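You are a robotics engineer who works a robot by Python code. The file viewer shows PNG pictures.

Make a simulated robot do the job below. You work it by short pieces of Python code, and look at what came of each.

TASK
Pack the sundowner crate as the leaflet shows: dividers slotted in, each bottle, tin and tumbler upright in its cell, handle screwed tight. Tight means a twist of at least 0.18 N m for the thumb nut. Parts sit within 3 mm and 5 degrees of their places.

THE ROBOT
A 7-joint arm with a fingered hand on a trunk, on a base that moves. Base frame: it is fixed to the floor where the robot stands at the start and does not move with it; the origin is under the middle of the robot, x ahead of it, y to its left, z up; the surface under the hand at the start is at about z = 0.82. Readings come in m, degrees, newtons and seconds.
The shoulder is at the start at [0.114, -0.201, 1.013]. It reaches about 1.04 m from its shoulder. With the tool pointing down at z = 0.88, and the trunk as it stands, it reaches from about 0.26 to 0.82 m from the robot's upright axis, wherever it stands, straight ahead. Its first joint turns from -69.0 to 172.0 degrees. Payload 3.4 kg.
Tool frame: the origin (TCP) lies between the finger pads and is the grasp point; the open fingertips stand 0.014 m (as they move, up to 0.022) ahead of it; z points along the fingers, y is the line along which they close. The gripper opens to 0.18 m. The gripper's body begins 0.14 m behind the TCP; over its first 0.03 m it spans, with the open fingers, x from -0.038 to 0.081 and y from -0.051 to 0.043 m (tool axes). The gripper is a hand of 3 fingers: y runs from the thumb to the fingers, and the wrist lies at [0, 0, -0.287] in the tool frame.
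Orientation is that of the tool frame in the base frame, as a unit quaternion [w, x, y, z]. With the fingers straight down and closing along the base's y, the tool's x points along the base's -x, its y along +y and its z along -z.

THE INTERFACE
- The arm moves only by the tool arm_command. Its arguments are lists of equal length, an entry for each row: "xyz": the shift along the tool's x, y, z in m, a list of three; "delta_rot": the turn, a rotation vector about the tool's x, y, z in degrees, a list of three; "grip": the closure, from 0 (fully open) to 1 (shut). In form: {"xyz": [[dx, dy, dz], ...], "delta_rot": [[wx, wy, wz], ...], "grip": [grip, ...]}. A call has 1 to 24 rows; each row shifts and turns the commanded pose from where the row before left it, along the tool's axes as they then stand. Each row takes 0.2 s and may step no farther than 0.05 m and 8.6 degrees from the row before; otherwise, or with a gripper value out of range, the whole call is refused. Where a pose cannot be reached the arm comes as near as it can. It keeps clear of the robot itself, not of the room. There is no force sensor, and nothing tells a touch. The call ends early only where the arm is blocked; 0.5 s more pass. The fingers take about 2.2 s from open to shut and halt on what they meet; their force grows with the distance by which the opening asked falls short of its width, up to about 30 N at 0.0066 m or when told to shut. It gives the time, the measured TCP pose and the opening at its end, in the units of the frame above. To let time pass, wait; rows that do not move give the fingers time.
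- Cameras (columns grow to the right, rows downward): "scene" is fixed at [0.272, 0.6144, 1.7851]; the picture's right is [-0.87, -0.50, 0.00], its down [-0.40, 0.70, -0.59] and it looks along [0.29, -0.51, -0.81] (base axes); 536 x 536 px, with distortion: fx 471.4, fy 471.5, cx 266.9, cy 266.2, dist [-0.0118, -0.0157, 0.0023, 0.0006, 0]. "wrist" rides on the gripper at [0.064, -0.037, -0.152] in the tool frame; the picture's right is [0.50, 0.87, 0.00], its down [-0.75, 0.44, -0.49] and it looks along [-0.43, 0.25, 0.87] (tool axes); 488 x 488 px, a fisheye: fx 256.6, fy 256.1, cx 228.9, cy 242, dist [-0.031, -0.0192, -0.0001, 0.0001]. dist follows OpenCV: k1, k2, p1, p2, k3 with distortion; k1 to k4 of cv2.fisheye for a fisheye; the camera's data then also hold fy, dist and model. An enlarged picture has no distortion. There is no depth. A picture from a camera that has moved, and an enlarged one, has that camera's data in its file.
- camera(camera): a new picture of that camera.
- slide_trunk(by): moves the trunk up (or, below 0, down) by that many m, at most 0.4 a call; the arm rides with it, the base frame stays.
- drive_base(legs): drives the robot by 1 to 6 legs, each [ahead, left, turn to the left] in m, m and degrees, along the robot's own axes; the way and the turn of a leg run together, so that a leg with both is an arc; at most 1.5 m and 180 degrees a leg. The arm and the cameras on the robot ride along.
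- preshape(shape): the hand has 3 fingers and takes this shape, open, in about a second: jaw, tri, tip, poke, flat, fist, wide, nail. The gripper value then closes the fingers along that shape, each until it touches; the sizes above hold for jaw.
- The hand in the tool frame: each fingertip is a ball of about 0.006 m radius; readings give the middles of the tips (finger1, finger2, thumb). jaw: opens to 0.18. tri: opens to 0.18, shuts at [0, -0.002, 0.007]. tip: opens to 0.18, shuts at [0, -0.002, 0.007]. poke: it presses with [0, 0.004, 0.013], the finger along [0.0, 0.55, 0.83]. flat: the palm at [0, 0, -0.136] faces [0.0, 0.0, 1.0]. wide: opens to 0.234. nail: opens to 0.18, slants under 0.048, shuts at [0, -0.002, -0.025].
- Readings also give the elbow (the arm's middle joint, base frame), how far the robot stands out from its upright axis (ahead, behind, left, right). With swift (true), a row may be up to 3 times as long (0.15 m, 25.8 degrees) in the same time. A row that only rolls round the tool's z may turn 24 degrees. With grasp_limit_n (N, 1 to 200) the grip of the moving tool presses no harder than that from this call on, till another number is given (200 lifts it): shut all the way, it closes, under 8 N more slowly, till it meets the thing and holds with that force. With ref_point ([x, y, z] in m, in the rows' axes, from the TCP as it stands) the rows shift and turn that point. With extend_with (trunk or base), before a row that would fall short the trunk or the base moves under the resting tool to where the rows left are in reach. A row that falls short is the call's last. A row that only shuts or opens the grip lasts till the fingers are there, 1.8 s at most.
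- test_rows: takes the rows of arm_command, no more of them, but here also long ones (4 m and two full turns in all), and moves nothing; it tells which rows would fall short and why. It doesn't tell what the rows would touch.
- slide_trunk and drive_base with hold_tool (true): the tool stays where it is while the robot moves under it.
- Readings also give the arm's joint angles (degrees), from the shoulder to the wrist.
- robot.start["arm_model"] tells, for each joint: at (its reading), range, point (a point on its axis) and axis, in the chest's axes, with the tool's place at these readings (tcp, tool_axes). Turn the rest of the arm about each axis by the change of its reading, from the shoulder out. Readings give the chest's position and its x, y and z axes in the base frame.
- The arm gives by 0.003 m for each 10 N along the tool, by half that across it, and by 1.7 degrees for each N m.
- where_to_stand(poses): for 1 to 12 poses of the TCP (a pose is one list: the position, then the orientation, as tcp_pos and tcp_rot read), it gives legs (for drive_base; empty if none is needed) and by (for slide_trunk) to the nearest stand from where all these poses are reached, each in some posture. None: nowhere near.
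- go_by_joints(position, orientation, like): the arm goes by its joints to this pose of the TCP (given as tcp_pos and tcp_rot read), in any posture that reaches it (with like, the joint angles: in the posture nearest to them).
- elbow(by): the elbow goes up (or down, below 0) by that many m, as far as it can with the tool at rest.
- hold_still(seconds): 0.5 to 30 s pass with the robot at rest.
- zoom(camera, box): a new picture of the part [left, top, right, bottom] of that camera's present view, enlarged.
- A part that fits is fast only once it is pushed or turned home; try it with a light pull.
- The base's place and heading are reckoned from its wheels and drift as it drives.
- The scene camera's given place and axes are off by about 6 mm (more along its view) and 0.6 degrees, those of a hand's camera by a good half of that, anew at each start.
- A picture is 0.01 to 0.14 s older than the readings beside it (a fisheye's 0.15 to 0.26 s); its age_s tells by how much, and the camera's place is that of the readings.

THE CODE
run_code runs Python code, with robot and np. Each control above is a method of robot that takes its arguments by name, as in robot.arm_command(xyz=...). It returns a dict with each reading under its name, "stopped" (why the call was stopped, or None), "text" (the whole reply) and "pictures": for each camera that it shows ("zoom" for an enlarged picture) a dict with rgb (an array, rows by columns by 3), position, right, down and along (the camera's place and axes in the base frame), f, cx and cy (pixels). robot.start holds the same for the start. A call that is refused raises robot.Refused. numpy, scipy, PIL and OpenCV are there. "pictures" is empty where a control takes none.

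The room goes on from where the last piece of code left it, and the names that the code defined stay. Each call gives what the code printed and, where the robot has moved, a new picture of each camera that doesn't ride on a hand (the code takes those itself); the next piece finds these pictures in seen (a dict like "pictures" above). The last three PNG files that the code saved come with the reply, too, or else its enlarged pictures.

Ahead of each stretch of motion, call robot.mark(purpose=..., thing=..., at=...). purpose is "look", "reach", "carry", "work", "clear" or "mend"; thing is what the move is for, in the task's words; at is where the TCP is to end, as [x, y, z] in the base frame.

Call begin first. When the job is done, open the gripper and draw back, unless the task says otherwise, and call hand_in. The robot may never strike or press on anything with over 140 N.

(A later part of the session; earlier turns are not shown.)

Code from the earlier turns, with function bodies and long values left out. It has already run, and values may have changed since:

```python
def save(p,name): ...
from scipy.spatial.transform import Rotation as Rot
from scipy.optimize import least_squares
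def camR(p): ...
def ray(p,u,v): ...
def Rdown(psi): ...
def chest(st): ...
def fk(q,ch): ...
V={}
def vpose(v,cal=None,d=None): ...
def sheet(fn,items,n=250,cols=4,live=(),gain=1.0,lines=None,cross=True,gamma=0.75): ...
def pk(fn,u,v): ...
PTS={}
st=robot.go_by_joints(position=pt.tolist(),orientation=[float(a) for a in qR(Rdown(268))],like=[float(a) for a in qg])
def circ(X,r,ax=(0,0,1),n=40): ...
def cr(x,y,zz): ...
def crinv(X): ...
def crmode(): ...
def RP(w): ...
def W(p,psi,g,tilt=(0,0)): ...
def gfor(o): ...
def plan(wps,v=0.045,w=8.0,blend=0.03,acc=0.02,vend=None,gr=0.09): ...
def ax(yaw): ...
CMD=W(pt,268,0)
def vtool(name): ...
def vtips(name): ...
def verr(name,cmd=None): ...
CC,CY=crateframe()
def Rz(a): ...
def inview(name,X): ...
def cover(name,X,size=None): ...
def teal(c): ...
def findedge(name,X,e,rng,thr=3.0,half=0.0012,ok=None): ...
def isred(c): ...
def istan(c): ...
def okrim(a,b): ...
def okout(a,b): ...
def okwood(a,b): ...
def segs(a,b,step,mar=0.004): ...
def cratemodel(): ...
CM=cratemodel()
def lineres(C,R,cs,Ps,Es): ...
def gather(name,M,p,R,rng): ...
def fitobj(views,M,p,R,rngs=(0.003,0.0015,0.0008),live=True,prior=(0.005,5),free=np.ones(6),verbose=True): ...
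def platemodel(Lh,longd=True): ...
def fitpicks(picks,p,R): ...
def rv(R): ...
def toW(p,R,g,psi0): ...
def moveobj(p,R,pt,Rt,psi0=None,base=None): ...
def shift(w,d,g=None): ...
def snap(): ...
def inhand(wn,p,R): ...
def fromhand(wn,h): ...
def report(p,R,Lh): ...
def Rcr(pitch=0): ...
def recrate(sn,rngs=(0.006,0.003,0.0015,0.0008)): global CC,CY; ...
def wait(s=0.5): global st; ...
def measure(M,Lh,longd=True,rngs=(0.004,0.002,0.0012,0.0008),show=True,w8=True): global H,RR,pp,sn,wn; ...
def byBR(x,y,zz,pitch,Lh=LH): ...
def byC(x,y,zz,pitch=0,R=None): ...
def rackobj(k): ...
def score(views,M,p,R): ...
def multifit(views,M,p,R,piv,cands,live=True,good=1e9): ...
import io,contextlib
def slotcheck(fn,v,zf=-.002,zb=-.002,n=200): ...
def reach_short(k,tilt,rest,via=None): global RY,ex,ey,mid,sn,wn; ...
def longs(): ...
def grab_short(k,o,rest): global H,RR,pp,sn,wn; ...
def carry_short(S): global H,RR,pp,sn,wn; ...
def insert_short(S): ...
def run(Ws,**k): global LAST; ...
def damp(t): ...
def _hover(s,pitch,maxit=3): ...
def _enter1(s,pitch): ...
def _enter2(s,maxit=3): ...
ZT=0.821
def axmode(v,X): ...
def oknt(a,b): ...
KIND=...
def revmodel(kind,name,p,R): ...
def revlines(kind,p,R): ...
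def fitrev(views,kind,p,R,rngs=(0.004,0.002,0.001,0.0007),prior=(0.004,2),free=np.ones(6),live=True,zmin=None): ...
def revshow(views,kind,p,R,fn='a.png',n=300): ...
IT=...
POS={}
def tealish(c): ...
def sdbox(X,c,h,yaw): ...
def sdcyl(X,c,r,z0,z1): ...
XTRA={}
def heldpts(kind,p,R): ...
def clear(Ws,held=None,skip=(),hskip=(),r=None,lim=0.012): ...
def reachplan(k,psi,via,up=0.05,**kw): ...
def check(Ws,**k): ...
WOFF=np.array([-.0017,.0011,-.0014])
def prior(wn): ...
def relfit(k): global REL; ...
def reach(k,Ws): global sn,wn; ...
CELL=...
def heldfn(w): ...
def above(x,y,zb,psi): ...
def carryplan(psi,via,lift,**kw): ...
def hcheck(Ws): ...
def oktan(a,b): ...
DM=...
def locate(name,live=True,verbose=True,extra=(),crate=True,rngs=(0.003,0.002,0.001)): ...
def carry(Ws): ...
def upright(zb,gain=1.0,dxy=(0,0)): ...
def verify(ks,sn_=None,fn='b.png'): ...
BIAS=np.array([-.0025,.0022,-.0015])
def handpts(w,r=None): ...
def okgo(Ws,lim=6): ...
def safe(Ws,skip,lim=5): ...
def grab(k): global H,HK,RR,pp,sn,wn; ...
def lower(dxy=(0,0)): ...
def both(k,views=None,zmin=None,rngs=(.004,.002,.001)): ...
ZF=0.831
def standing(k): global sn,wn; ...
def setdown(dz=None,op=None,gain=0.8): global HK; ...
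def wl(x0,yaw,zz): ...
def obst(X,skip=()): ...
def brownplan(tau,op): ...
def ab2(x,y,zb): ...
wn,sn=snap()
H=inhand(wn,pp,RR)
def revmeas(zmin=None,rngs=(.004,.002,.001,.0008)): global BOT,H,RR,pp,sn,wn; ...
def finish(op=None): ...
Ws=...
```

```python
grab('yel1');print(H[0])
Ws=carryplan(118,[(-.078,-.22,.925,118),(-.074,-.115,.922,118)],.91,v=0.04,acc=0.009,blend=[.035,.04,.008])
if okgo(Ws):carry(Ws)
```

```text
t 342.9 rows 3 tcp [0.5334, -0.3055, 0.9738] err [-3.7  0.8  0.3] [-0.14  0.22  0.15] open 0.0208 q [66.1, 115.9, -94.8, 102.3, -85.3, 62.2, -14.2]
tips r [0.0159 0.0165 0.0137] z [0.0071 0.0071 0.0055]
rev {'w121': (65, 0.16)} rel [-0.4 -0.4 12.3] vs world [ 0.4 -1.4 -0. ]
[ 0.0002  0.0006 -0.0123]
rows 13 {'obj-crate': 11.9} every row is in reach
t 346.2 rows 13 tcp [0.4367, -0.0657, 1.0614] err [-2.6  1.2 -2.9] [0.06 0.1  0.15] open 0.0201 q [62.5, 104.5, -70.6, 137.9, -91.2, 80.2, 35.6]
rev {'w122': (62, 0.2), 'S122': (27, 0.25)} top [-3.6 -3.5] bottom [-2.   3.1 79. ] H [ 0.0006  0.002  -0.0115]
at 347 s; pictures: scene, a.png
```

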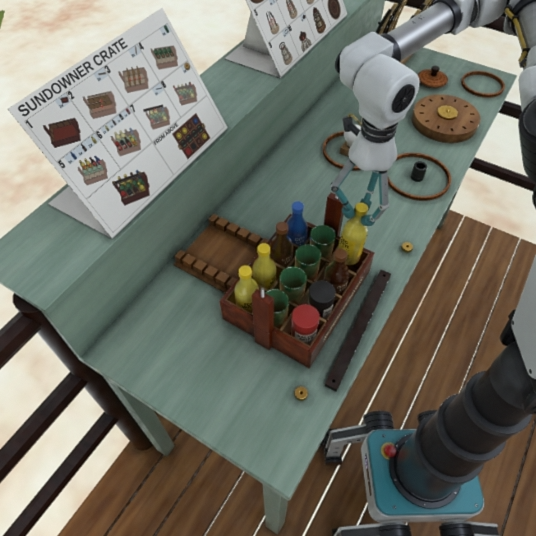

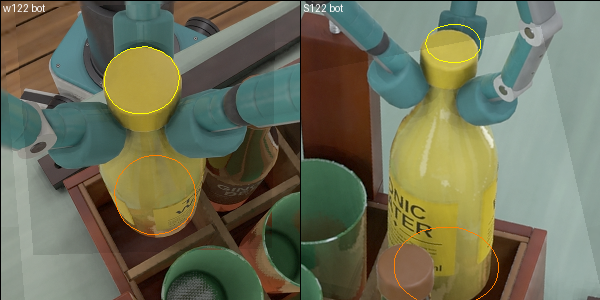

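```python
print(V[wn]['R']@V[wn]['d'][3:]*1000,np.degrees(V[wn]['d'][:3]),verr(wn),CC,CY)
prior(wn);H=(np.array([0.0002,0.002,-0.012]),H[1]);p,R=fromhand(wn,H)
L=[[cr(x,y,CC[2]) for x,y in [(-.109,-.145),(.109,-.145),(.109,.145),(-.109,.145),(-.109,-.145)]]]
sheet('b.png',[(wn,'c',cr(x,y,CC[2]),0.03,crmode()) for x,y in [(-.109,-.143),(-.109,-.072),(-.109,.0),(-.109,.143)]],n=200,lines=L,live=[wn])
sheet('a.png',[(v,'bot',p-[0,0,.07],0.16,'view') for v in (wn,sn)],n=450,lines=revlines('bot',p,np.eye(3)),cross=False)
```

```text
[-2.6741 -1.8601 -0.7134] [-0.2908 -0.2158 -0.2367] (array([-5.4 ,  0.02, -1.99]), array([0.5 , 0.  , 0.21])) [0.516  0.0371 0.8991] -4.252501274077189
at 347 s; pictures: b.png, a.png
```

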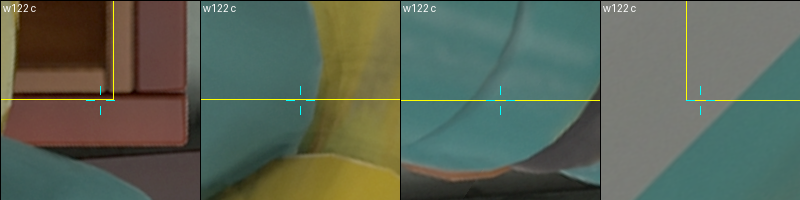

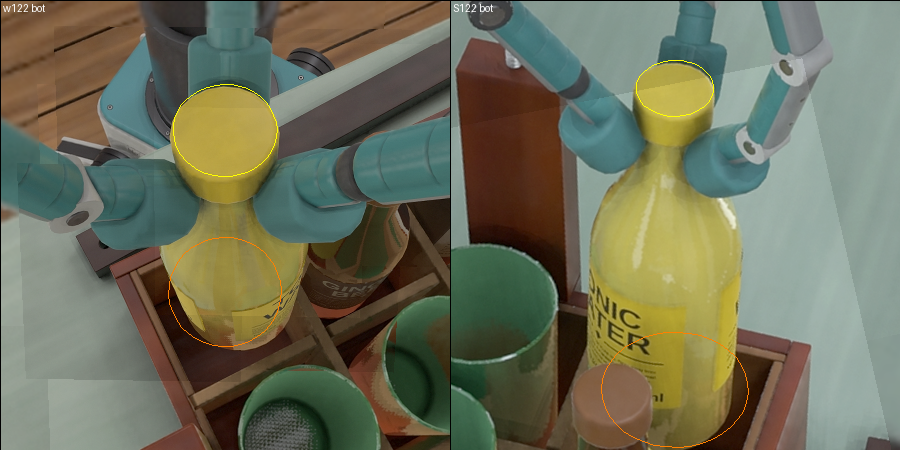

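```python
def locate2(name,cands=((0,0),(0,.003),(0,-.003),(.003,0),(-.003,0))):
    v=V[name];best=None
    for c in cands:
        v['d']=np.r_[0,0,0,v['R'].T@(WOFF+[c[0],c[1],0])];locate(name,extra=[(DM,CC,Rcr())],verbose=False)
        s=score([name],CM+DM,CC,Rcr())
        if best is None or s>best[0]:best=(s,v['d'].copy())
    v['d']=best[1];print(name,'score',best[0],np.degrees(best[1][:3]).round(2),(1000*v['R']@best[1][3:]).round(1))
locate2(wn)
p,R=fromhand(wn,H);pp,RR=fitrev([wn,sn],'bot',p,R,rngs=(.003,.002,.001,.0008),prior=(.002,1));H=inhand(wn,pp,RR);BOT=pp-RR[:,2]*.164;c=np.array([*CELL[HK],0]);print((1000*(crinv(pp)-c))[:2],1000*(crinv(BOT)-c-[0,0,ZF]),H[0])
sheet('a.png',[(v,'bot',pp-[0,0,.07],0.16,'view') for v in (wn,sn)],n=400,lines=revlines('bot',pp,RR)+L,cross=False)
```

```text
w122 score 92 [-0.07 -0.1  -0.04] [-2.7  3.2 -2.7]
rev {'w122': (62, 0.18), 'S122': (37, 0.19)} [-2.5402  0.3695] [ 0.2561  6.7786 78.5907] [ 0.0017  0.0013 -0.0134]
at 347 s; pictures: a.png
```

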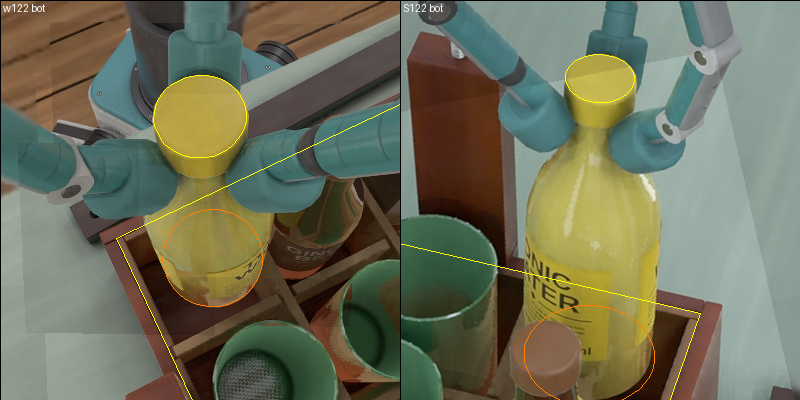

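```python
def locq(name):
    with contextlib.redirect_stdout(io.StringIO()):locate2(name)
def revmeas(zmin=None,rngs=(.004,.002,.001,.0008),tp=None):
    global wn,sn,pp,RR,H,BOT
    wait();wn,sn=snap()
    with contextlib.redirect_stdout(io.StringIO()):recrate(sn,(0.003,0.0015,0.0008))
    locate2(wn);p,R=fromhand(wn,H);kind=IT[HK]
    pp,RR=fitrev([wn,sn],kind,p,R,rngs=rngs,zmin=zmin,prior=(0.002,tp or (1.0 if zmin is None else 0.15)));H=inhand(wn,pp,RR);c=np.array([*CELL[HK],0])
    BOT=pp-RR[:,2]*KIND[kind]['h'];print('top',(1000*(crinv(pp)-c))[:2].round(1),'bottom',(1000*(crinv(BOT)-c-[0,0,ZF])).round(1),'H',H[0])
def standing(k):
    global wn,sn
    wait();wn,sn=snap()
    with contextlib.redirect_stdout(io.StringIO()):recrate(sn,(0.003,0.0015,0.0008))
    locate2(wn);a,e=both(k);POS[k]=a;r=dict(tum=.0293,tin=.0279,bot=.0135)[IT[k]]
    sheet('b.png',[(v,k,a,3.2*r,crmode()) for v in (wn,sn)],n=220,lines=[circ(a,r),(circ(cr(*CELL[k],a[2]),.003),(255,0,0))]);return a,e
a=upright(BOT[2]-0.003,gain=0.5);b=upright(ZF+0.005,gain=0.5)
Ws=np.array([(CMD+a)/2,a]+[w for w in plan([a,b],v=0.02,w=1.5,acc=0.007,blend=0.001) if w[2]<a[2]-.001]);print(clear(Ws,r=.015))
run(Ws);revmeas(zmin=0.885,tp=0.3);revshow([wn,sn],'bot',pp,RR,n=350)
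```

```text
{}
t 348.6 rows 7 tcp [0.4378, -0.0693, 0.992] err [-2.2  1.5  1.2] [ 0.2  -0.04 -0.01] open 0.0197 q [56.1, 100.3, -77.1, 135.2, -101.0, 72.8, 38.4]
w123 score 72 [-0.11 -0.   -0.03] [-3.   1.8 -1.9]
rev {'w123': (46, 0.27), 'S123': (28, 0.19)} top [-1.7 -3.2] bottom [-0.4 -0.3  8.1] H [ 0.0017  0.0012 -0.0131]
at 349 s; pictures: scene, a.png
```

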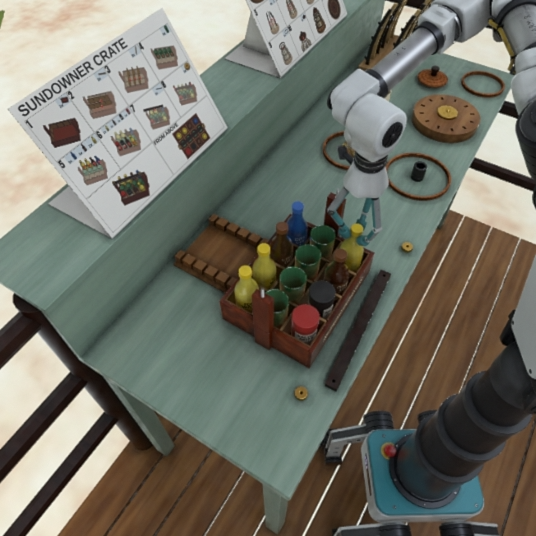

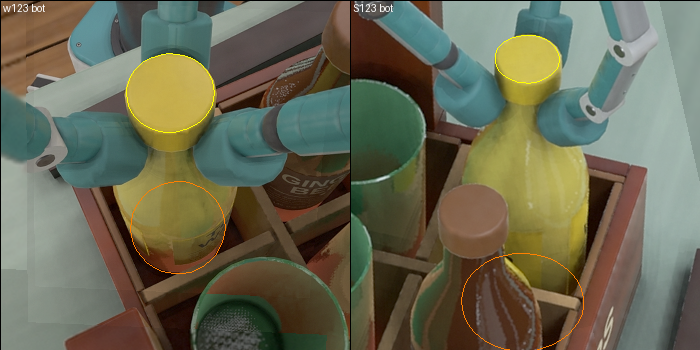

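```python
setdown(gain=0.5,op=.046);a,e=standing('yel1')
for k in ['brownL','black','red','tum1','tum2']:
    try:both(k,rngs=(.003,.002,.001))
    except Exception as ex:print(k,ex)
```

```text
corr [0.  0.4] dz 8.9
t 351.4 rows 1 tcp [0.4366, -0.0695, 0.984] err [-3.4  0.8  2. ] [ 0.2  -0.04 -0.01] open 0.0473 q [55.3, 99.9, -77.9, 134.8, -102.2, 71.6, 38.6]
w124 score 66 [-0.06 -0.08 -0.16] [-1.9  2.9 -2.5]
rev {'w124': (29, 0.12), 'S124': (22, 0.13)} yel1 [-0.9 -1.2 -0.3]
rev {'w124': (27, 0.05), 'S124': (26, 0.16)} brownL [-1.3 -0.9 -0.2]
rev {'w124': (9, 0.12), 'S124': (29, 0.19)} black [-1.1 -1.2 -0.1]
rev {'w124': (16, 0.07), 'S124': (28, 0.19)} red [-0.6 -2.  -0.4]
rev {'w124': (48, 0.22), 'S124': (43, 0.17)} tum1 [ 1.6  0.7 -0.3]
rev {'w124': (54, 0.25), 'S124': (53, 0.39)} tum2 [ 2.  -1.   0.5]
at 352 s; pictures: scene, b.png
```

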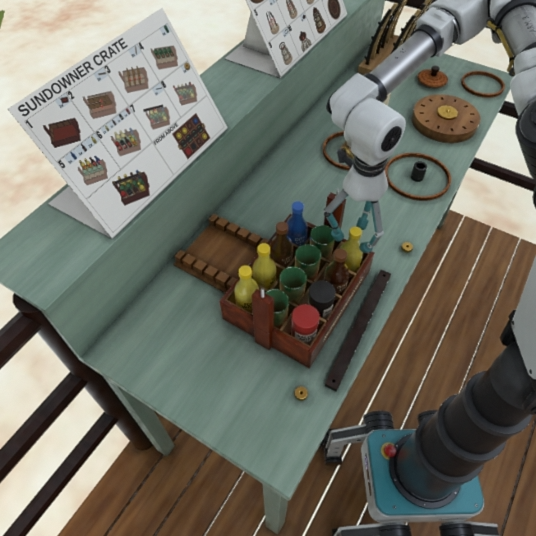

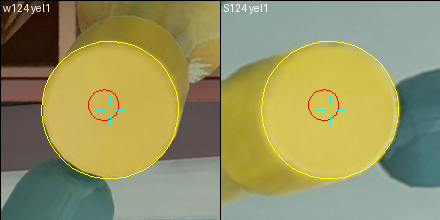

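```python
hm=(PTS['holeL']+PTS['holeR'])/2;d=PTS['holeL']-PTS['holeR'];HY=np.degrees(np.arctan2(-d[0],d[1]));print(hm,HY,np.linalg.norm(d))
HW,HL,HT,HD=.014,.168,.0135,.1542
def barlines(p,R):
    Q=np.array([[HW,HL,0],[HW,-HL,0],[-HW,-HL,0],[-HW,HL,0],[HW,HL,0]])
    return [p+Q@R.T,(p+(Q-[0,0,HT])@R.T,(0,255,0))]+[(circ(p+R@[0,s*HD,0],.0037,R[:,2]),(255,0,0)) for s in(-1,1)]
Lb=barlines(hm,Rz(HY))
sheet('a.png',[(sn,'holeL',PTS['holeL'],0.045,'view'),(sn,'holeR',PTS['holeR'],0.045,'view'),(sn,'stud',cr(0,.154,1.035),0.045,axmode(sn,cr(0,.154,1.035))),(sn,'nutL',PTS['nutL']-[0,0,.007],0.045,axmode(sn,PTS['nutL']))],n=300,live=[sn],lines=Lb+[circ(cr(0,.154,1.047),.0025),circ(cr(0,.154,1.023),.0025),circ(PTS['nutL'],.0135),circ(PTS['nutL']-[0,0,.0137],.0135)],cross=False)
exh,eyh=ax(HY)
def hgrasp(tau,op=.052,dy=0):
    tl=-tau*eyh[:2];R=RP(W([0,0,0],270+HY,0,tl));r=(op+.012)/2
    g=hm+dy*eyh-R@[0,-r/4,.007];g[2]+=ZT+.0072-(g+R@[0,-.024,.007])[2];return W(g-BIAS,270+HY,gfor(op),tl)
c0=CMD.copy()
for tau in (0,3,5,7):
    CMD=shift(hgrasp(tau),[0,0,.05]);print(tau,clear(np.array([hgrasp(tau)])))
CMD=c0
```

```text
[0.351  0.0516 0.8345] -0.1931780767321869 0.308786041344488
0 {'hand-crate': -2.4, 'hand-table': 0.9}
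3 {'hand-crate': 1.8, 'hand-table': 0.5}
5 {'hand-crate': 4.4, 'hand-table': 0.2}
7 {'hand-crate': 6.7, 'hand-table': -0.1}
at 352 s; pictures: a.png
```

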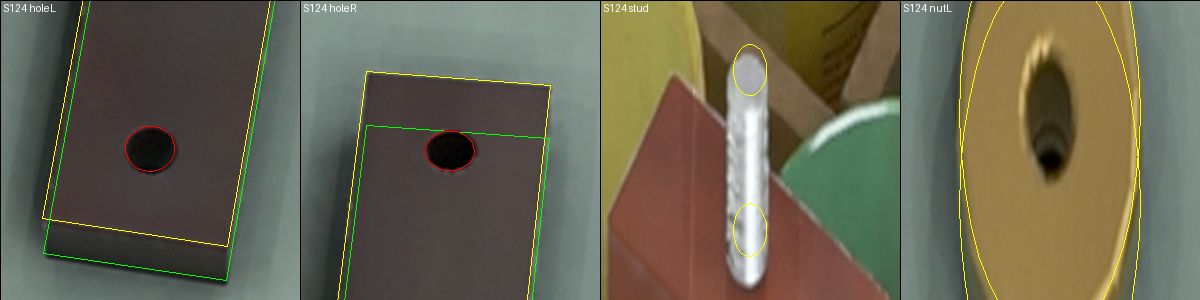

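```python
for j4 in (138,141,144):
    q=np.array(st['joint angles']);q[3]=j4;p_,R_,pts,_=fk(q,chest(st));print(j4,np.linalg.norm(pts[5]-pts[1]).round(4))
def swd(Ws):
    sh=fk(np.array(st['joint angles']),chest(st))[2][1];return min(np.linalg.norm(w[:3]-0.287*RP(w)[:,2]-sh) for w in Ws).round(4)
print(fk(np.array(st['joint angles']),chest(st))[2][1])
wH=hgrasp(5)
Ws=plan([shift(CMD,[0,0,.055]),W([.435,.04,1.04],160,gfor(.05)),W([.385,.115,1.02],200,gfor(.05)),W([.345,.095,.93],245,gfor(.052),wH[4:6]),shift(wH,[-.008,.0,.05]),shift(wH,[-.002,0,.024])],blend=[.02,.04,.04,.03,.015],acc=0.01)
print(swd(Ws));check(Ws)
```

```text
138 0.2651
141 0.247
144 0.2287
[ 0.1712 -0.0329  1.3726]
0.2506
rows 25 {'hand-crate': 7.8, 'hand-yel1': 6.1} every row is in reach
at 352 s; pictures: scene
```

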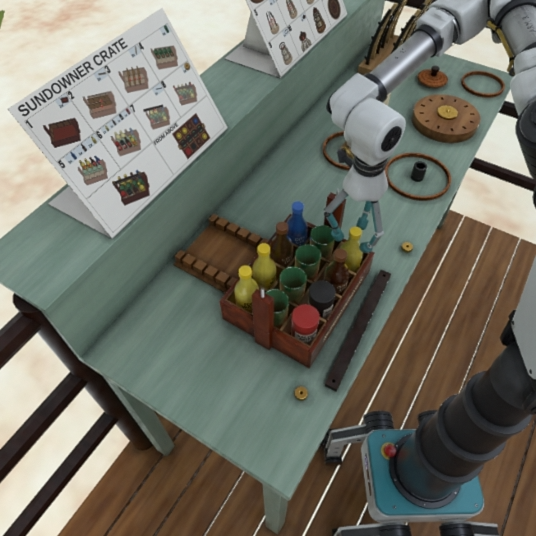

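```python
Ws=plan([shift(CMD,[0,0,.055]),W([.435,.04,1.04],162,gfor(.05)),W([.385,.115,1.02],203,gfor(.05)),W([.345,.095,.93],247,gfor(.052),wH[4:6]),shift(wH,[-.008,.0,.05]),shift(wH,[-.002,0,.024])],blend=[.02,.04,.04,.03,.015],acc=0.012,w=8.4)
def okbar(a,b): return oknt(a,b) and min(a.sum(),b.sum())<260
def barmodel():
    M=[]
    def add(a,b,n1,n2,step,mar=.003):
        n1=np.array(n1,float);n2=np.array(n2,float);sil=lambda v:(n1@v>0)!=(n2@v>0);M.extend((p-.00008*(n1+n2),e,okbar,sil) for p,e in segs(a,b,step,mar))
    for zz,nz in((0,1),(-HT,-1)):
        for s in(-1,1):
            add([s*HW,-HL,zz],[s*HW,HL,zz],[s,0,0],[0,0,nz],.012);add([-HW,s*HL,zz],[HW,s*HL,zz],[0,s,0],[0,0,nz],.003)
    for s in(-1,1):
        for t in np.radians(np.arange(0,360,30)):M.append((np.array([.0037*np.cos(t),s*HD+.0037*np.sin(t),0]),np.array([-np.sin(t),np.cos(t),0]),okbar,None))
    return M
HT=.014;BM=barmodel()
if safe(Ws,('yel1',)):
    robot.mark(purpose='reach',thing='handle',at=wH[:3].tolist())
    run(Ws);wait();wn,sn=snap();prior(wn)
    locate(wn,extra=[(BM,hm,Rz(HY))],crate=False,rngs=(.005,.003,.001))
    tp=vtips(wn)-hm;print('x',(tp@exh).round(4),'y',(tp@eyh).round(4),'z over table',(tp[:,2]+hm[2]-ZT).round(4))
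    sheet('a.png',[(v,'bar',hm+[0,0,.02],0.2,'view') for v in (wn,sn)],n=400,lines=Lb,live=[wn,sn],cross=False)
```

```text
rows 23 {'hand-crate': 7.8, 'hand-yel1': 6.1} every row is in reach
t 356.9 rows 23 tcp [0.3565, 0.0518, 0.863] err [-2.4  2.5  0.2] [-0.15 -0.02 -0.06] open 0.0518 q [55.6, 66.4, -98.4, 137.8, -135.1, 76.9, -71.7]
w125 n 98 med 0.09 d [-0.    0.02  0.  ] [-0.6  1.7 -1.5] err [-2.64  3.98 -1.24] [ 0.01 -0.19 -0.04]
x [ 0.0215  0.0224 -0.0263] y [ 0.0298 -0.0254  0.0013] z over table [0.0354 0.0346 0.0302]
at 357 s; pictures: scene, a.png
```

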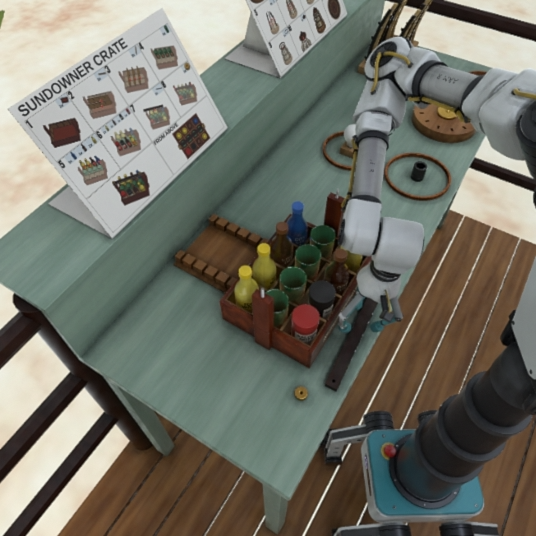

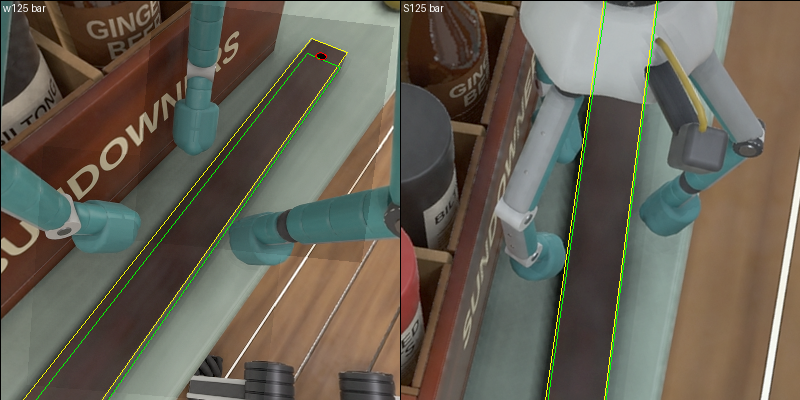

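```python
w=shift(CMD,0.001*exh-0.0016*eyh+[0,0,-.024])
Ws=list(plan([w],v=0.010,acc=0.005));print(clear(np.array(Ws)))
run(Ws+[w,shift(w,0,1.0)],test=False,grasp_limit_n=20);print(st['fingertips'])
wait();wn,sn=snap();prior(wn)
pp,RR=fitobj([wn,sn],BM,hm,Rz(HY),rngs=(.005,.003,.0015,.0008));H=inhand(wn,pp,RR);print(pp-hm,rv(RR),H[0],rv(Rdown(270)@H[1]))
sheet('a.png',[(v,'bar',hm+[0,0,.005],0.12,'view') for v in (wn,sn)],n=400,lines=barlines(pp,RR),live=[wn,sn],cross=False)
```

```text
{'hand-crate': 5.2, 'hand-table': 0.2}
t 360.0 rows 7 tcp [0.3569, 0.0489, 0.8388] err [-3.   1.2  0. ] [-0.15 -0.02 -0.06] open 0.0378 q [53.4, 65.3, -99.3, 134.9, -137.7, 74.6, -71.7]
[[0.0219, 0.0125, 0.0075], [-0.018, 0.0113, 0.0083], [0.0003, -0.0276, 0.0069]]
fit {'w126': (94, 0.11), 'S126': (58, 0.19)} sd [0.06 0.08 0.07 0.03 0.32 0.02]
[-0.0027  0.0002 -0.0011] [-0.37 -0.84 -0.39] [ 0.0009 -0.0087  0.0025] [-0.31  4.12 -0.12]
at 360 s; pictures: scene, a.png
```

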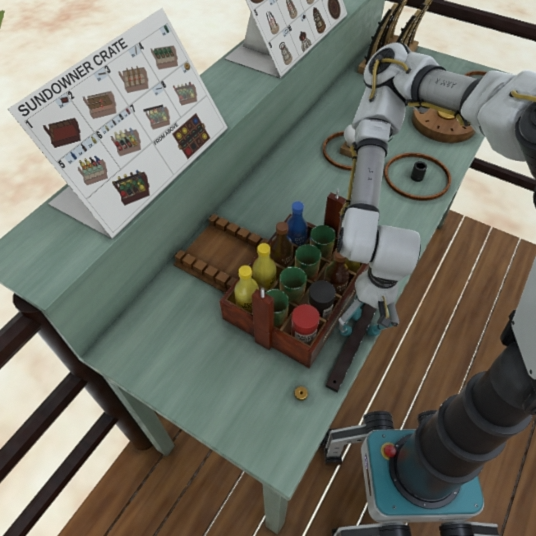

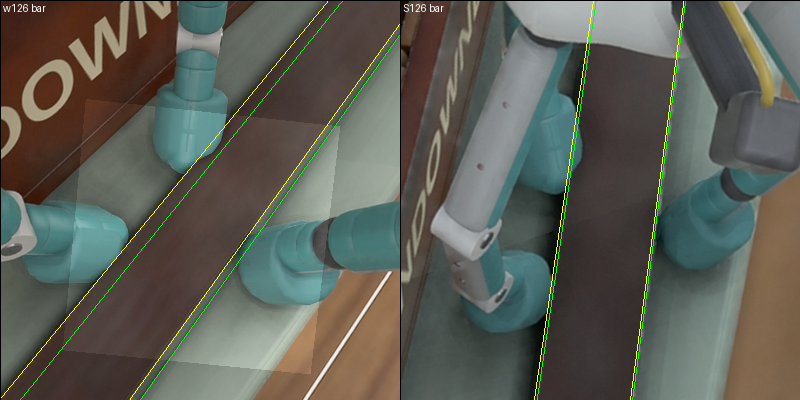

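```python
ZS=1.0465;ZP=1.019
def barheld(w):
    R=RP(w);p=w[:3]+BIAS+R@H[0];B=R@H[1]
    return p+np.array([[x,y,zz] for x in(-HW,HW) for y in np.linspace(-HL,HL,30) for zz in(0,-HT)])@B.T
def barcmd(zb,dx=0,dy=0,pitch=0): return moveobj(pp,RR,cr(dx,dy,zb+HT),Rcr(pitch))
t=barcmd(ZS+.010);print(t)
a=shift(CMD,[-.002,0,.04]);b=shift(CMD,[0,.11,.17]);c=shift(t,[-.075,.085,.012])
Ws=plan([a,b,c,shift(t,[-.005,.003,.012]),t],v=0.035,acc=0.008,blend=[.02,.04,.04,.012]);print(swd(Ws));check(Ws,held=barheld,hskip=('table',),r=.025)
cl=clear(Ws,held=barheld,hskip=('table',),skip=('table',),r=.025)
if min(list(cl.values())+[99])>3:
    robot.mark(purpose='carry',thing='handle',at=(t[:3]-[0,0,.037]).tolist())
    run(Ws);wait();wn,sn=snap();recrate(sn);locate2(wn);print(st['fingertips'])
    pp,RR=fitobj([wn,sn],BM,*fromhand(wn,H),rngs=(.005,.003,.0015,.0008));H=inhand(wn,pp,RR);print(H[0],rv(Rdown(270)@H[1]),rv(Rcr().T@RR))
    for s in(1,-1):print((1000*(crinv(pp+RR@[0,s*HD,-HT])-[0,s*.154,ZS])).round(2))
    sheet('a.png',[(v,'hole',cr(0,s*.154,ZS+.01),0.06,'view') for v in (wn,sn) for s in(1,-1)],n=300,lines=barlines(pp,RR)+[circ(cr(0,s*.154,ZS),.0023) for s in(1,-1)],live=[wn,sn],cross=False)
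```

```text
[  0.5274   0.0323   1.0756 265.9388   0.0709  -4.178    1.    ]
0.2558
rows 17 {'hand-crate': 7.0, 'hand-table': 2.5} every row is in reach
t 364.4 rows 17 tcp [0.5254, 0.0333, 1.0753] err [-2.   1.  -0.3] [-0.13  0.37  0.08] open 0.0314 q [74.2, 80.8, -74.4, 125.9, -96.2, 90.4, -102.3]
crate moved [-0.02 -0.01  0.  ] -0.013
w127 score 85 [-0.    0.02 -0.03] [-2.1  0.5 -1.3]
[[0.0083, 0.0046, 0.0035], [0.001, 0.0052, 0.0043], [0.0005, -0.0298, 0.0065]]
fit {'w127': (13, 0.25), 'S127': (28, 0.25)} sd [0.42 0.91 1.15 0.17 1.29 0.08]
[ 0.0042 -0.009  -0.0019] [0.79 4.26 0.17] [1.19 0.3  0.44]
[-3.24  1.67 15.86]
[-0.9   1.34  9.46]
at 365 s; pictures: scene, a.png
```

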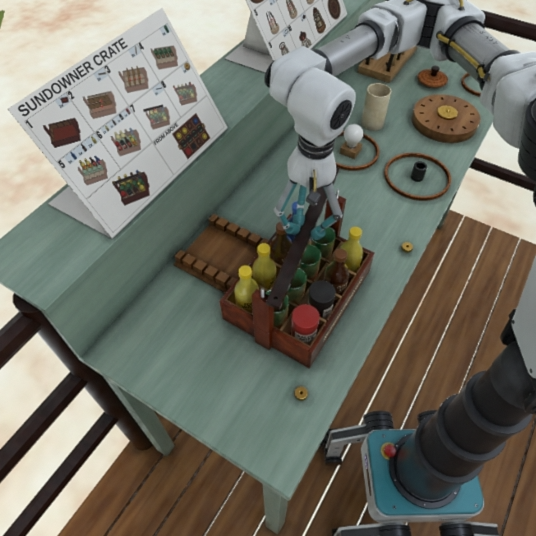

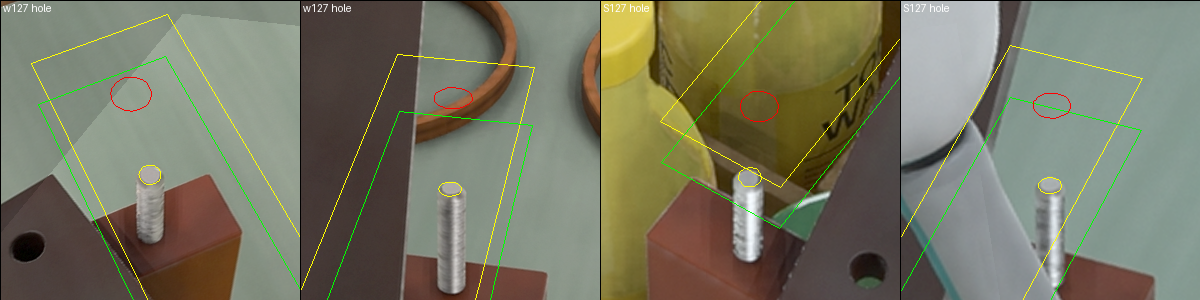

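```python
save(V[wn]['raw'],'b.png')
T_,R_=vtool(wn)
sheet('a.png',[(sn,'bar',cr(0,0,1.05),0.42,'view'),(wn,'grip',T_,0.12,'view')],n=600,live=[wn,sn],cross=False)
```

```text
at 365 s; pictures: b.png, a.png
```

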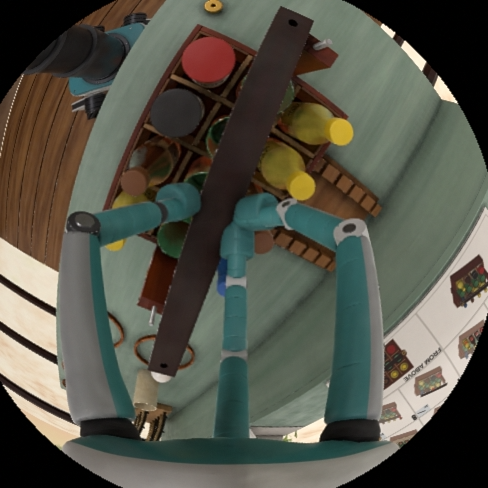

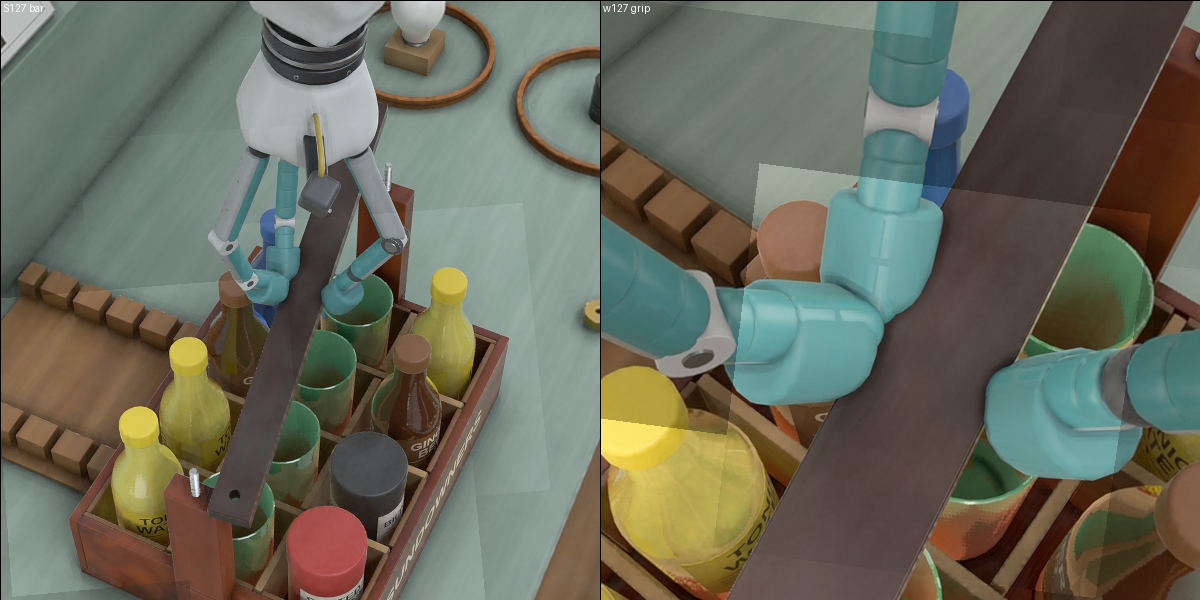

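```python
def rawray(name,u,v):
    p=V[name]['raw'];c=camR(p).T@ray(p,u,v);C,R=vpose(V[name]);return C,R@c
O=[(*rawray(wn,292,22),[0,HD,0]),(*rawray(wn,164,366),[0,-HD,0]),(*rawray(wn,149,370),[-HW,-HL,0]),(*rawray(wn,177,375),[HW,-HL,0]),(*rawray(wn,281,7),[-HW,HL,0]),(*rawray(wn,313,12),[HW,HL,0])]
for u,v,q in [(234,495,[0,HD,0]),(212,510,[HW,HL,0]),(250,521,[-HW,HL,0]),(387,105,[-HW,-HL,0])]:
    n,l,X=pk('a.png',u,v);C=vpose(V[n])[0];O.append((C,(X-C)/np.linalg.norm(X-C),q))
p0,R0=cr(0,0,1.07),Rcr()
ps=lambda x:(p0+x[:3],Rot.from_rotvec(x[3:]).as_matrix()@R0)
s=least_squares(lambda x:np.r_[np.concatenate([np.cross(ps(x)[0]+ps(x)[1]@np.array(q,float)-C,d) for C,d,q in O]),2e-3*x],np.zeros(6));print(np.abs(s.fun).max())
pp,RR=fitobj([wn,sn],BM,*ps(s.x),rngs=(.003,.0015,.0008));H=inhand(wn,pp,RR);print(H[0],rv(Rdown(270)@H[1]),rv(Rcr().T@RR))
for s in(1,-1):print((1000*(crinv(pp+RR@[0,s*HD,-HT])-[0,s*.154,ZS])).round(2))
print('tips in bar frame',((vtips(wn)-pp)@RR*1000).round(1))
sheet('a.png',[(v,'hole',pp+RR@[0,s*HD,-.005],0.06,'view') for v in (wn,sn) for s in(1,-1)],n=280,lines=barlines(pp,RR),live=[wn,sn],cross=False)
```

```text
0.0038630653149785005
fit {'w127': (93, 0.17), 'S127': (62, 0.21)} sd [0.06 0.07 0.07 0.04 0.32 0.06]
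[ 0.0077 -0.0129  0.0036] [-11.35   0.25   9.18] [-11.25  -3.75   9.01]
[-27.38  -2.53 -23.47]
[18.58  6.77 37.97]
tips in bar frame [[ 17.4  -2.3  -0. ]
 [ 16.9  -9.3  -2.2]
 [-17.7  -3.7  -4.1]]
at 365 s; pictures: a.png
```

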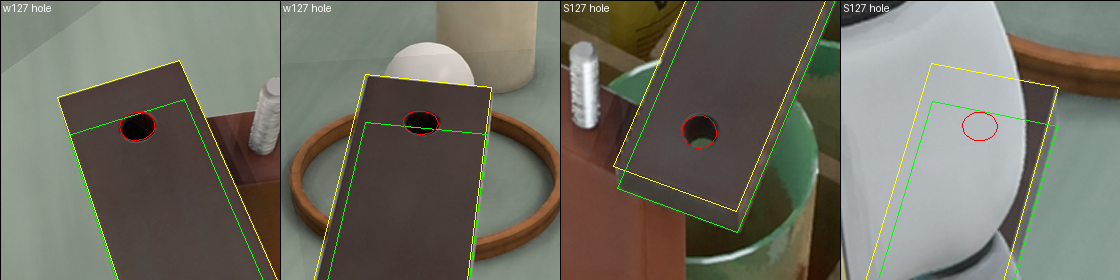

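```python
robot.mark(purpose='mend',thing='handle',at=cr(0.012,0,1.07).tolist())
a=moveobj(pp,RR,pp+[0,0,.008],Rz(8)@Rcr(-1.5));b=barcmd(ZS+.007)
Ws=plan([a,b],v=0.012,w=3.5,acc=0.008,blend=0.002);print(len(Ws),clear(Ws,held=barheld,r=.02));print(b)
run(Ws)
def barmeas(rngs=(.005,.003,.0015,.0008),loc=True):
    global wn,sn,pp,RR,H
    wait();wn,sn=snap()
    with contextlib.redirect_stdout(io.StringIO()):
        recrate(sn,(0.003,0.0015,0.0008));locate2(wn,cands=((0,0),(0,.002),(-.002,0)))
    p0,R0=fromhand(wn,H);pp,RR=fitobj([wn,sn],BM,p0,R0,rngs=rngs);sc=score([wn,sn],BM,pp,RR)
    if sc<90:pp,RR=multifit([wn,sn],BM,p0,R0,vtool(wn)[0]-[0,0,.005],[(2,0,0),(-2,0,0),(0,0,2),(0,0,-2),(4,0,0),(-4,0,0),(2,0,2),(2,0,-2),(-2,0,2),(-2,0,-2)],good=110)
    H=inhand(wn,pp,RR);print('score',sc,H[0],rv(Rdown(270)@H[1]),'rel',rv(Rcr().T@RR),'tips z',((vtips(wn)-pp)@RR*1000)[:,2].round(1))
    E=[1000*(crinv(pp+RR@[0,s*HD,-HT])-[0,s*.154,ZS]) for s in(1,-1)];print('L',E[0].round(2),'R',E[1].round(2))
    sheet('a.png',[(v,'hole',cr(0,s*.154,ZS+.008),0.05,'view') for v in (wn,sn) for s in(1,-1)],n=280,lines=barlines(pp,RR)+[circ(cr(0,s*.154,ZS),.0023) for s in(1,-1)],live=[wn,sn],cross=False);return E
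E=barmeas()
```

```text
7 {'obj-postL': 2.3, 'obj-studL': 8.1}
[  0.531    0.0233   1.0725 256.4873  11.0748  -2.173    1.    ]
t 366.7 rows 7 tcp [0.5287, 0.0262, 1.0711] err [-2.3  2.9 -1.4] [0.15 0.35 0.08] open 0.0304 q [70.6, 91.2, -74.9, 124.2, -88.7, 75.6, -105.1]
fit {'w128': (93, 0.09), 'S128': (82, 0.17)} sd [0.05 0.08 0.06 0.03 0.3  0.02]
score 163 [ 0.008  -0.0136  0.0039] [-12.6    1.09  10.43] rel [-1.13  1.02  1.41] tips z [ 0.4 -2.5 -4.1]
L [-3.08 -0.38  4.  ] R [ 4.57 -0.62 10.  ]
at 367 s; pictures: scene, a.png
```

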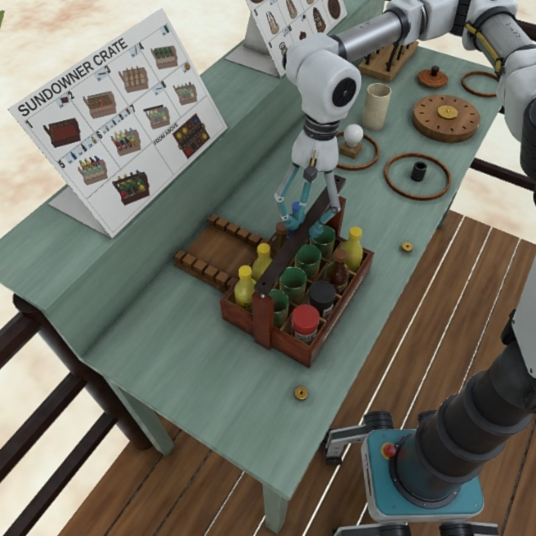

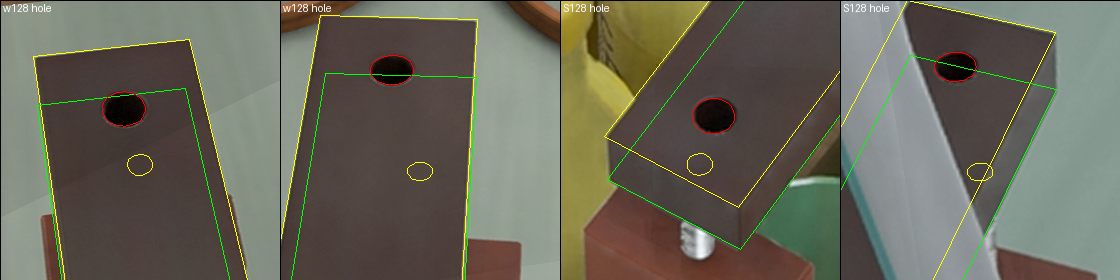

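```python
robot.mark(purpose='carry',thing='handle',at=cr(0.012,0,1.04).tolist())
t=damp(barcmd(ZS+.0042,pitch=-0.6));print(t-CMD)
run([(CMD+t)/2,t],test=False)
E=barmeas()
```

```text
[-0.0005 -0.0001 -0.0026 -1.3125  0.382  -1.3293  0.    ]
t 368.0 rows 2 tcp [0.5281, 0.0253, 1.0687] err [-2.4  2.1 -1.1] [-0.12  0.06  0.04] open 0.0306 q [70.3, 91.9, -75.0, 125.7, -90.5, 74.1, -102.6]
fit {'w129': (93, 0.06), 'S129': (84, 0.11)} sd [0.05 0.07 0.06 0.03 0.3  0.02]
score 166 [ 0.0082 -0.0139  0.0039] [-12.8    1.34  10.57] rel [-0.82 -0.2  -0.02] tips z [-0.2 -2.5 -3.5]
L [0.91 0.95 2.35] R [0.8  0.58 6.79]
at 368 s; pictures: scene, a.png
```

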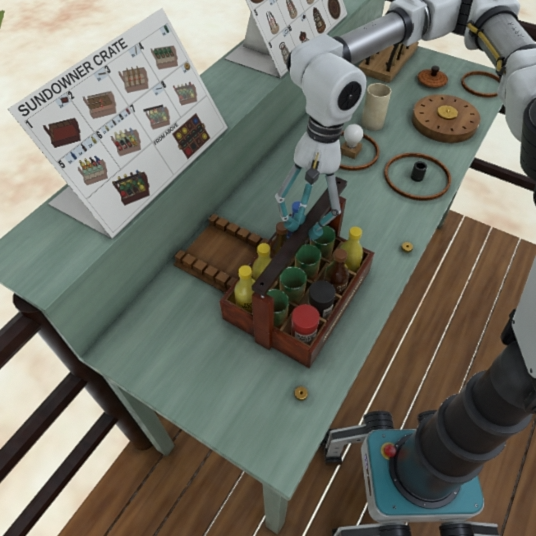

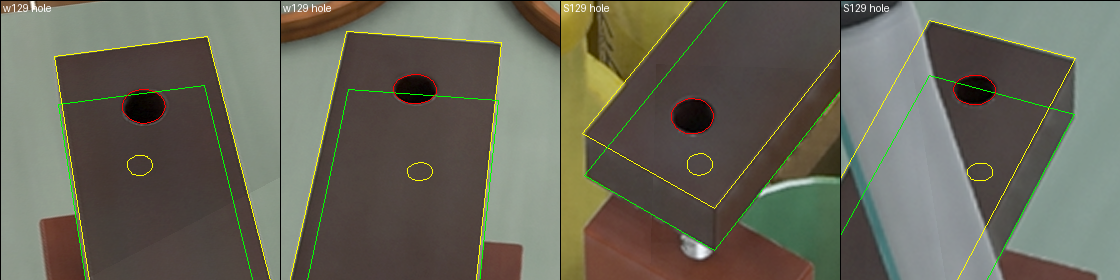

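```python
ex,ey=ax(CY)
a=shift(CMD,-0.0007*ex-0.0006*ey)
run([a,shift(a,[0,0,-.002]),shift(a,[0,0,-.005])],test=False)
E=barmeas()
```

```text
t 369.4 rows 3 tcp [0.5295, 0.0245, 1.0652] err [-0.3  1.8  0.4] [-0.12  0.06  0.04] open 0.0312 q [69.8, 91.9, -75.3, 125.7, -91.0, 73.4, -102.6]
fit {'w130': (93, 0.09), 'S130': (84, 0.08)} sd [0.05 0.07 0.06 0.03 0.3  0.02]
score 168 [ 0.0081 -0.0139  0.0038] [-13.07   1.19  10.69] rel [-1.15 -0.37  0.09] tips z [-0.4 -2.7 -3.5]
L [ 0.06  0.5  -3.25] R [0.53 0.16 2.93]
at 370 s; pictures: scene, a.png
```

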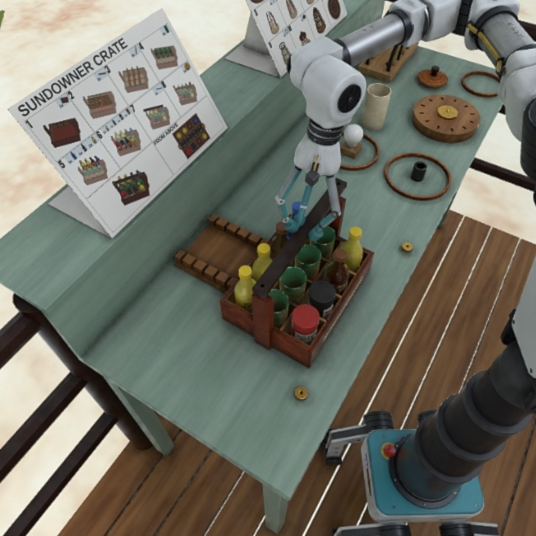

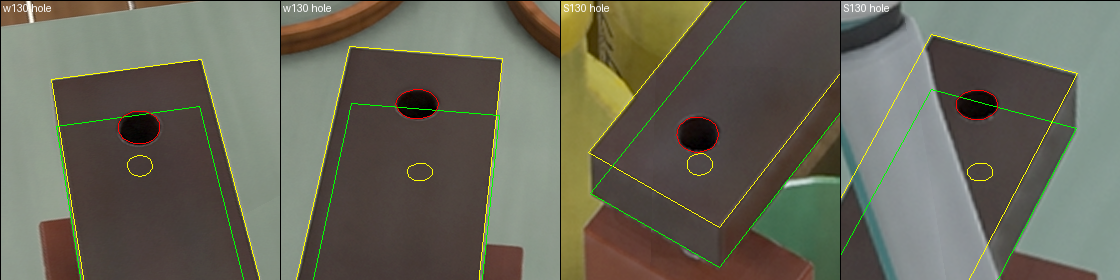

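```python
a=shift(CMD,-0.0002*ex)
run([shift(a,[0,0,-.002]),shift(a,[0,0,-.0045]),shift(a,[0,0,-.007])],test=False)
E=barmeas()
```

```text
t 370.9 rows 3 tcp [0.5275, 0.0245, 1.0587] err [-2.1  1.8  0.9] [-0.04 -0.03 -0.06] open 0.0312 q [69.2, 91.9, -75.8, 125.7, -91.6, 72.6, -102.6]
fit {'w131': (93, 0.07), 'S131': (84, 0.16)} sd [0.05 0.08 0.06 0.04 0.3  0.02]
score 166 [ 0.0085 -0.014   0.004 ] [-13.2    1.21  10.53] rel [-1.22 -0.31 -0.05] tips z [-0.3 -2.6 -3.5]
L [-0.15  0.3  -9.95] R [-0.41 -0.03 -3.4 ]
at 371 s; pictures: scene, a.png
```

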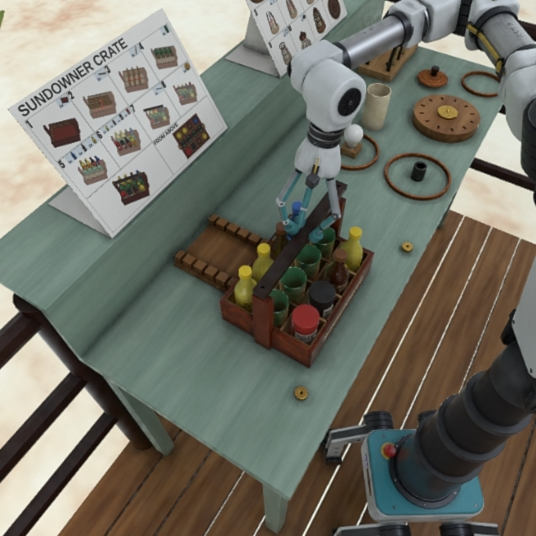

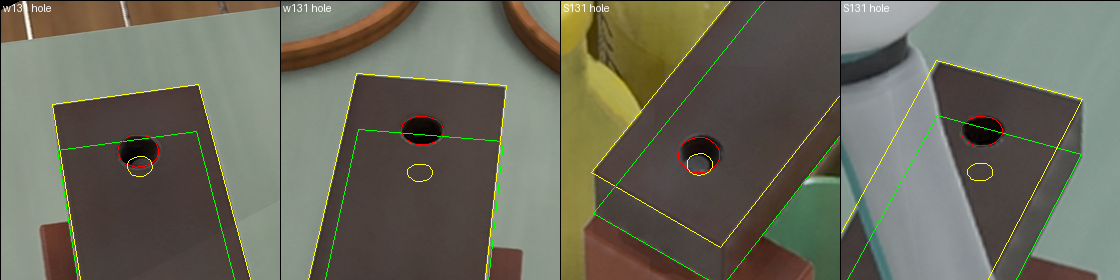

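```python
Ws=plan([barcmd(ZS-.013,pitch=-0.2),barcmd(ZP-.0003,pitch=0.1)],v=0.007,acc=0.004,blend=0.003);print(clear(Ws,r=.02))
run(Ws)
E=barmeas()
```

```text
{}
t 372.7 rows 5 tcp [0.5276, 0.0229, 1.038] err [-2.3  0.7  1.7] [-0.13  0.01 -0.04] open 0.0315 q [67.0, 92.6, -77.7, 124.9, -92.5, 67.9, -104.1]
fit {'w132': (86, 0.09), 'S132': (80, 0.19)} sd [0.06 0.07 0.07 0.04 0.31 0.02]
score 149 [ 0.0082 -0.0138  0.0037] [-13.46   1.78  10.57] rel [-0.15  0.66  0.07] tips z [ 0.3 -2.7 -3.9]
L [ -0.19  -0.45 -26.61] R [  0.2   -0.85 -25.81]
at 373 s; pictures: scene, a.png
```

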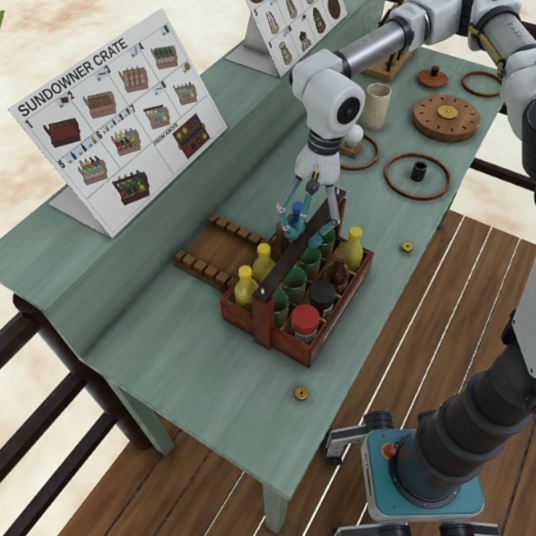

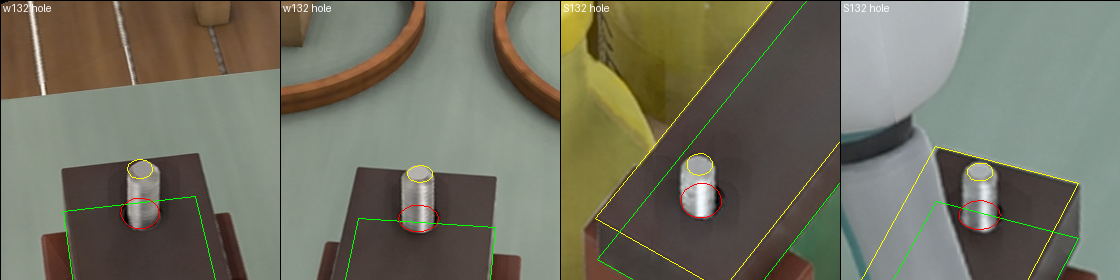

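```python
run([shift(CMD,[0,0,-.001])],test=False,quiet=True)
robot.mark(purpose='clear',thing='handle',at=(CMD[:3]+[0,0,.05]).tolist())
run([shift(CMD,0,gfor(.060))],test=False)
XTRA['handle']=lambda X:sdbox(X,cr(0,0,1.0265),[HW,HL,.007],CY)
NR,NH=.0135,.014
def nutpose(k,psi,op=.042):
    g=PTS[k].copy();g[2]=ZT+.0072+.007;return W(g-BIAS,psi,gfor(op))
wN=nutpose('nutL',310)
Ws=plan([shift(CMD,[0,0,.05]),W([.44,.2,1.07],290,gfor(.045)),shift(wN,[-.003,.008,.12]),shift(wN,[0,0,.025])],blend=[.02,.05,.04],acc=0.011);print(swd(Ws));print(clear(np.r_[Ws,[wN]]))
if safe(Ws,('handle',)):
    robot.mark(purpose='reach',thing='left thumb nut',at=wN[:3].tolist())
    run(Ws);wait();wn,sn=snap();prior(wn);recrate(sn)
    BP,BR=fitobj([sn],BM,cr(0,0,1.0335),Rcr(),free=np.array([1,1,0,0,0,1]));print(crinv(BP),rv(Rcr().T@BR))
    sheet('a.png',[(v,'nut',PTS['nutL'],0.05,'top') for v in (wn,sn)]+[(sn,'bar',cr(0,s*.154,1.03),0.06,'view') for s in(1,-1)],n=280,lines=[circ(PTS['nutL'],NR),circ(PTS['nutL'],.0035)]+barlines(BP,BR),live=[wn,sn],cross=False)
```

```text
t 375.3 rows 1 tcp [0.5281, 0.0227, 1.035] err [-1.8  0.5 -0.3] [-0.03  0.09 -0.12] open 0.0641 q [66.8, 92.7, -77.9, 124.7, -92.5, 67.5, -104.4]
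0.3249
{'hand-table': 0.9, 'hand-handle': 2.5}
rows 15 {'hand-handle': 2.5} every row is in reach
t 378.8 rows 15 tcp [0.4013, 0.2608, 0.8612] err [-2.6  2.  -0.5] [ 0.25  0.26 -0.05] open 0.0415 q [64.7, 36.4, -93.9, 109.9, -116.0, 79.6, -114.4]
crate moved [0.21 0.34 0.  ] 0.083
fit {'S133': (51, 0.08)} sd [0.08 0.11 0.01 0.01 0.01 0.05]
[-0.0005 -0.0022  1.0335] [-0.    0.    0.03]
at 379 s; pictures: scene, a.png
```

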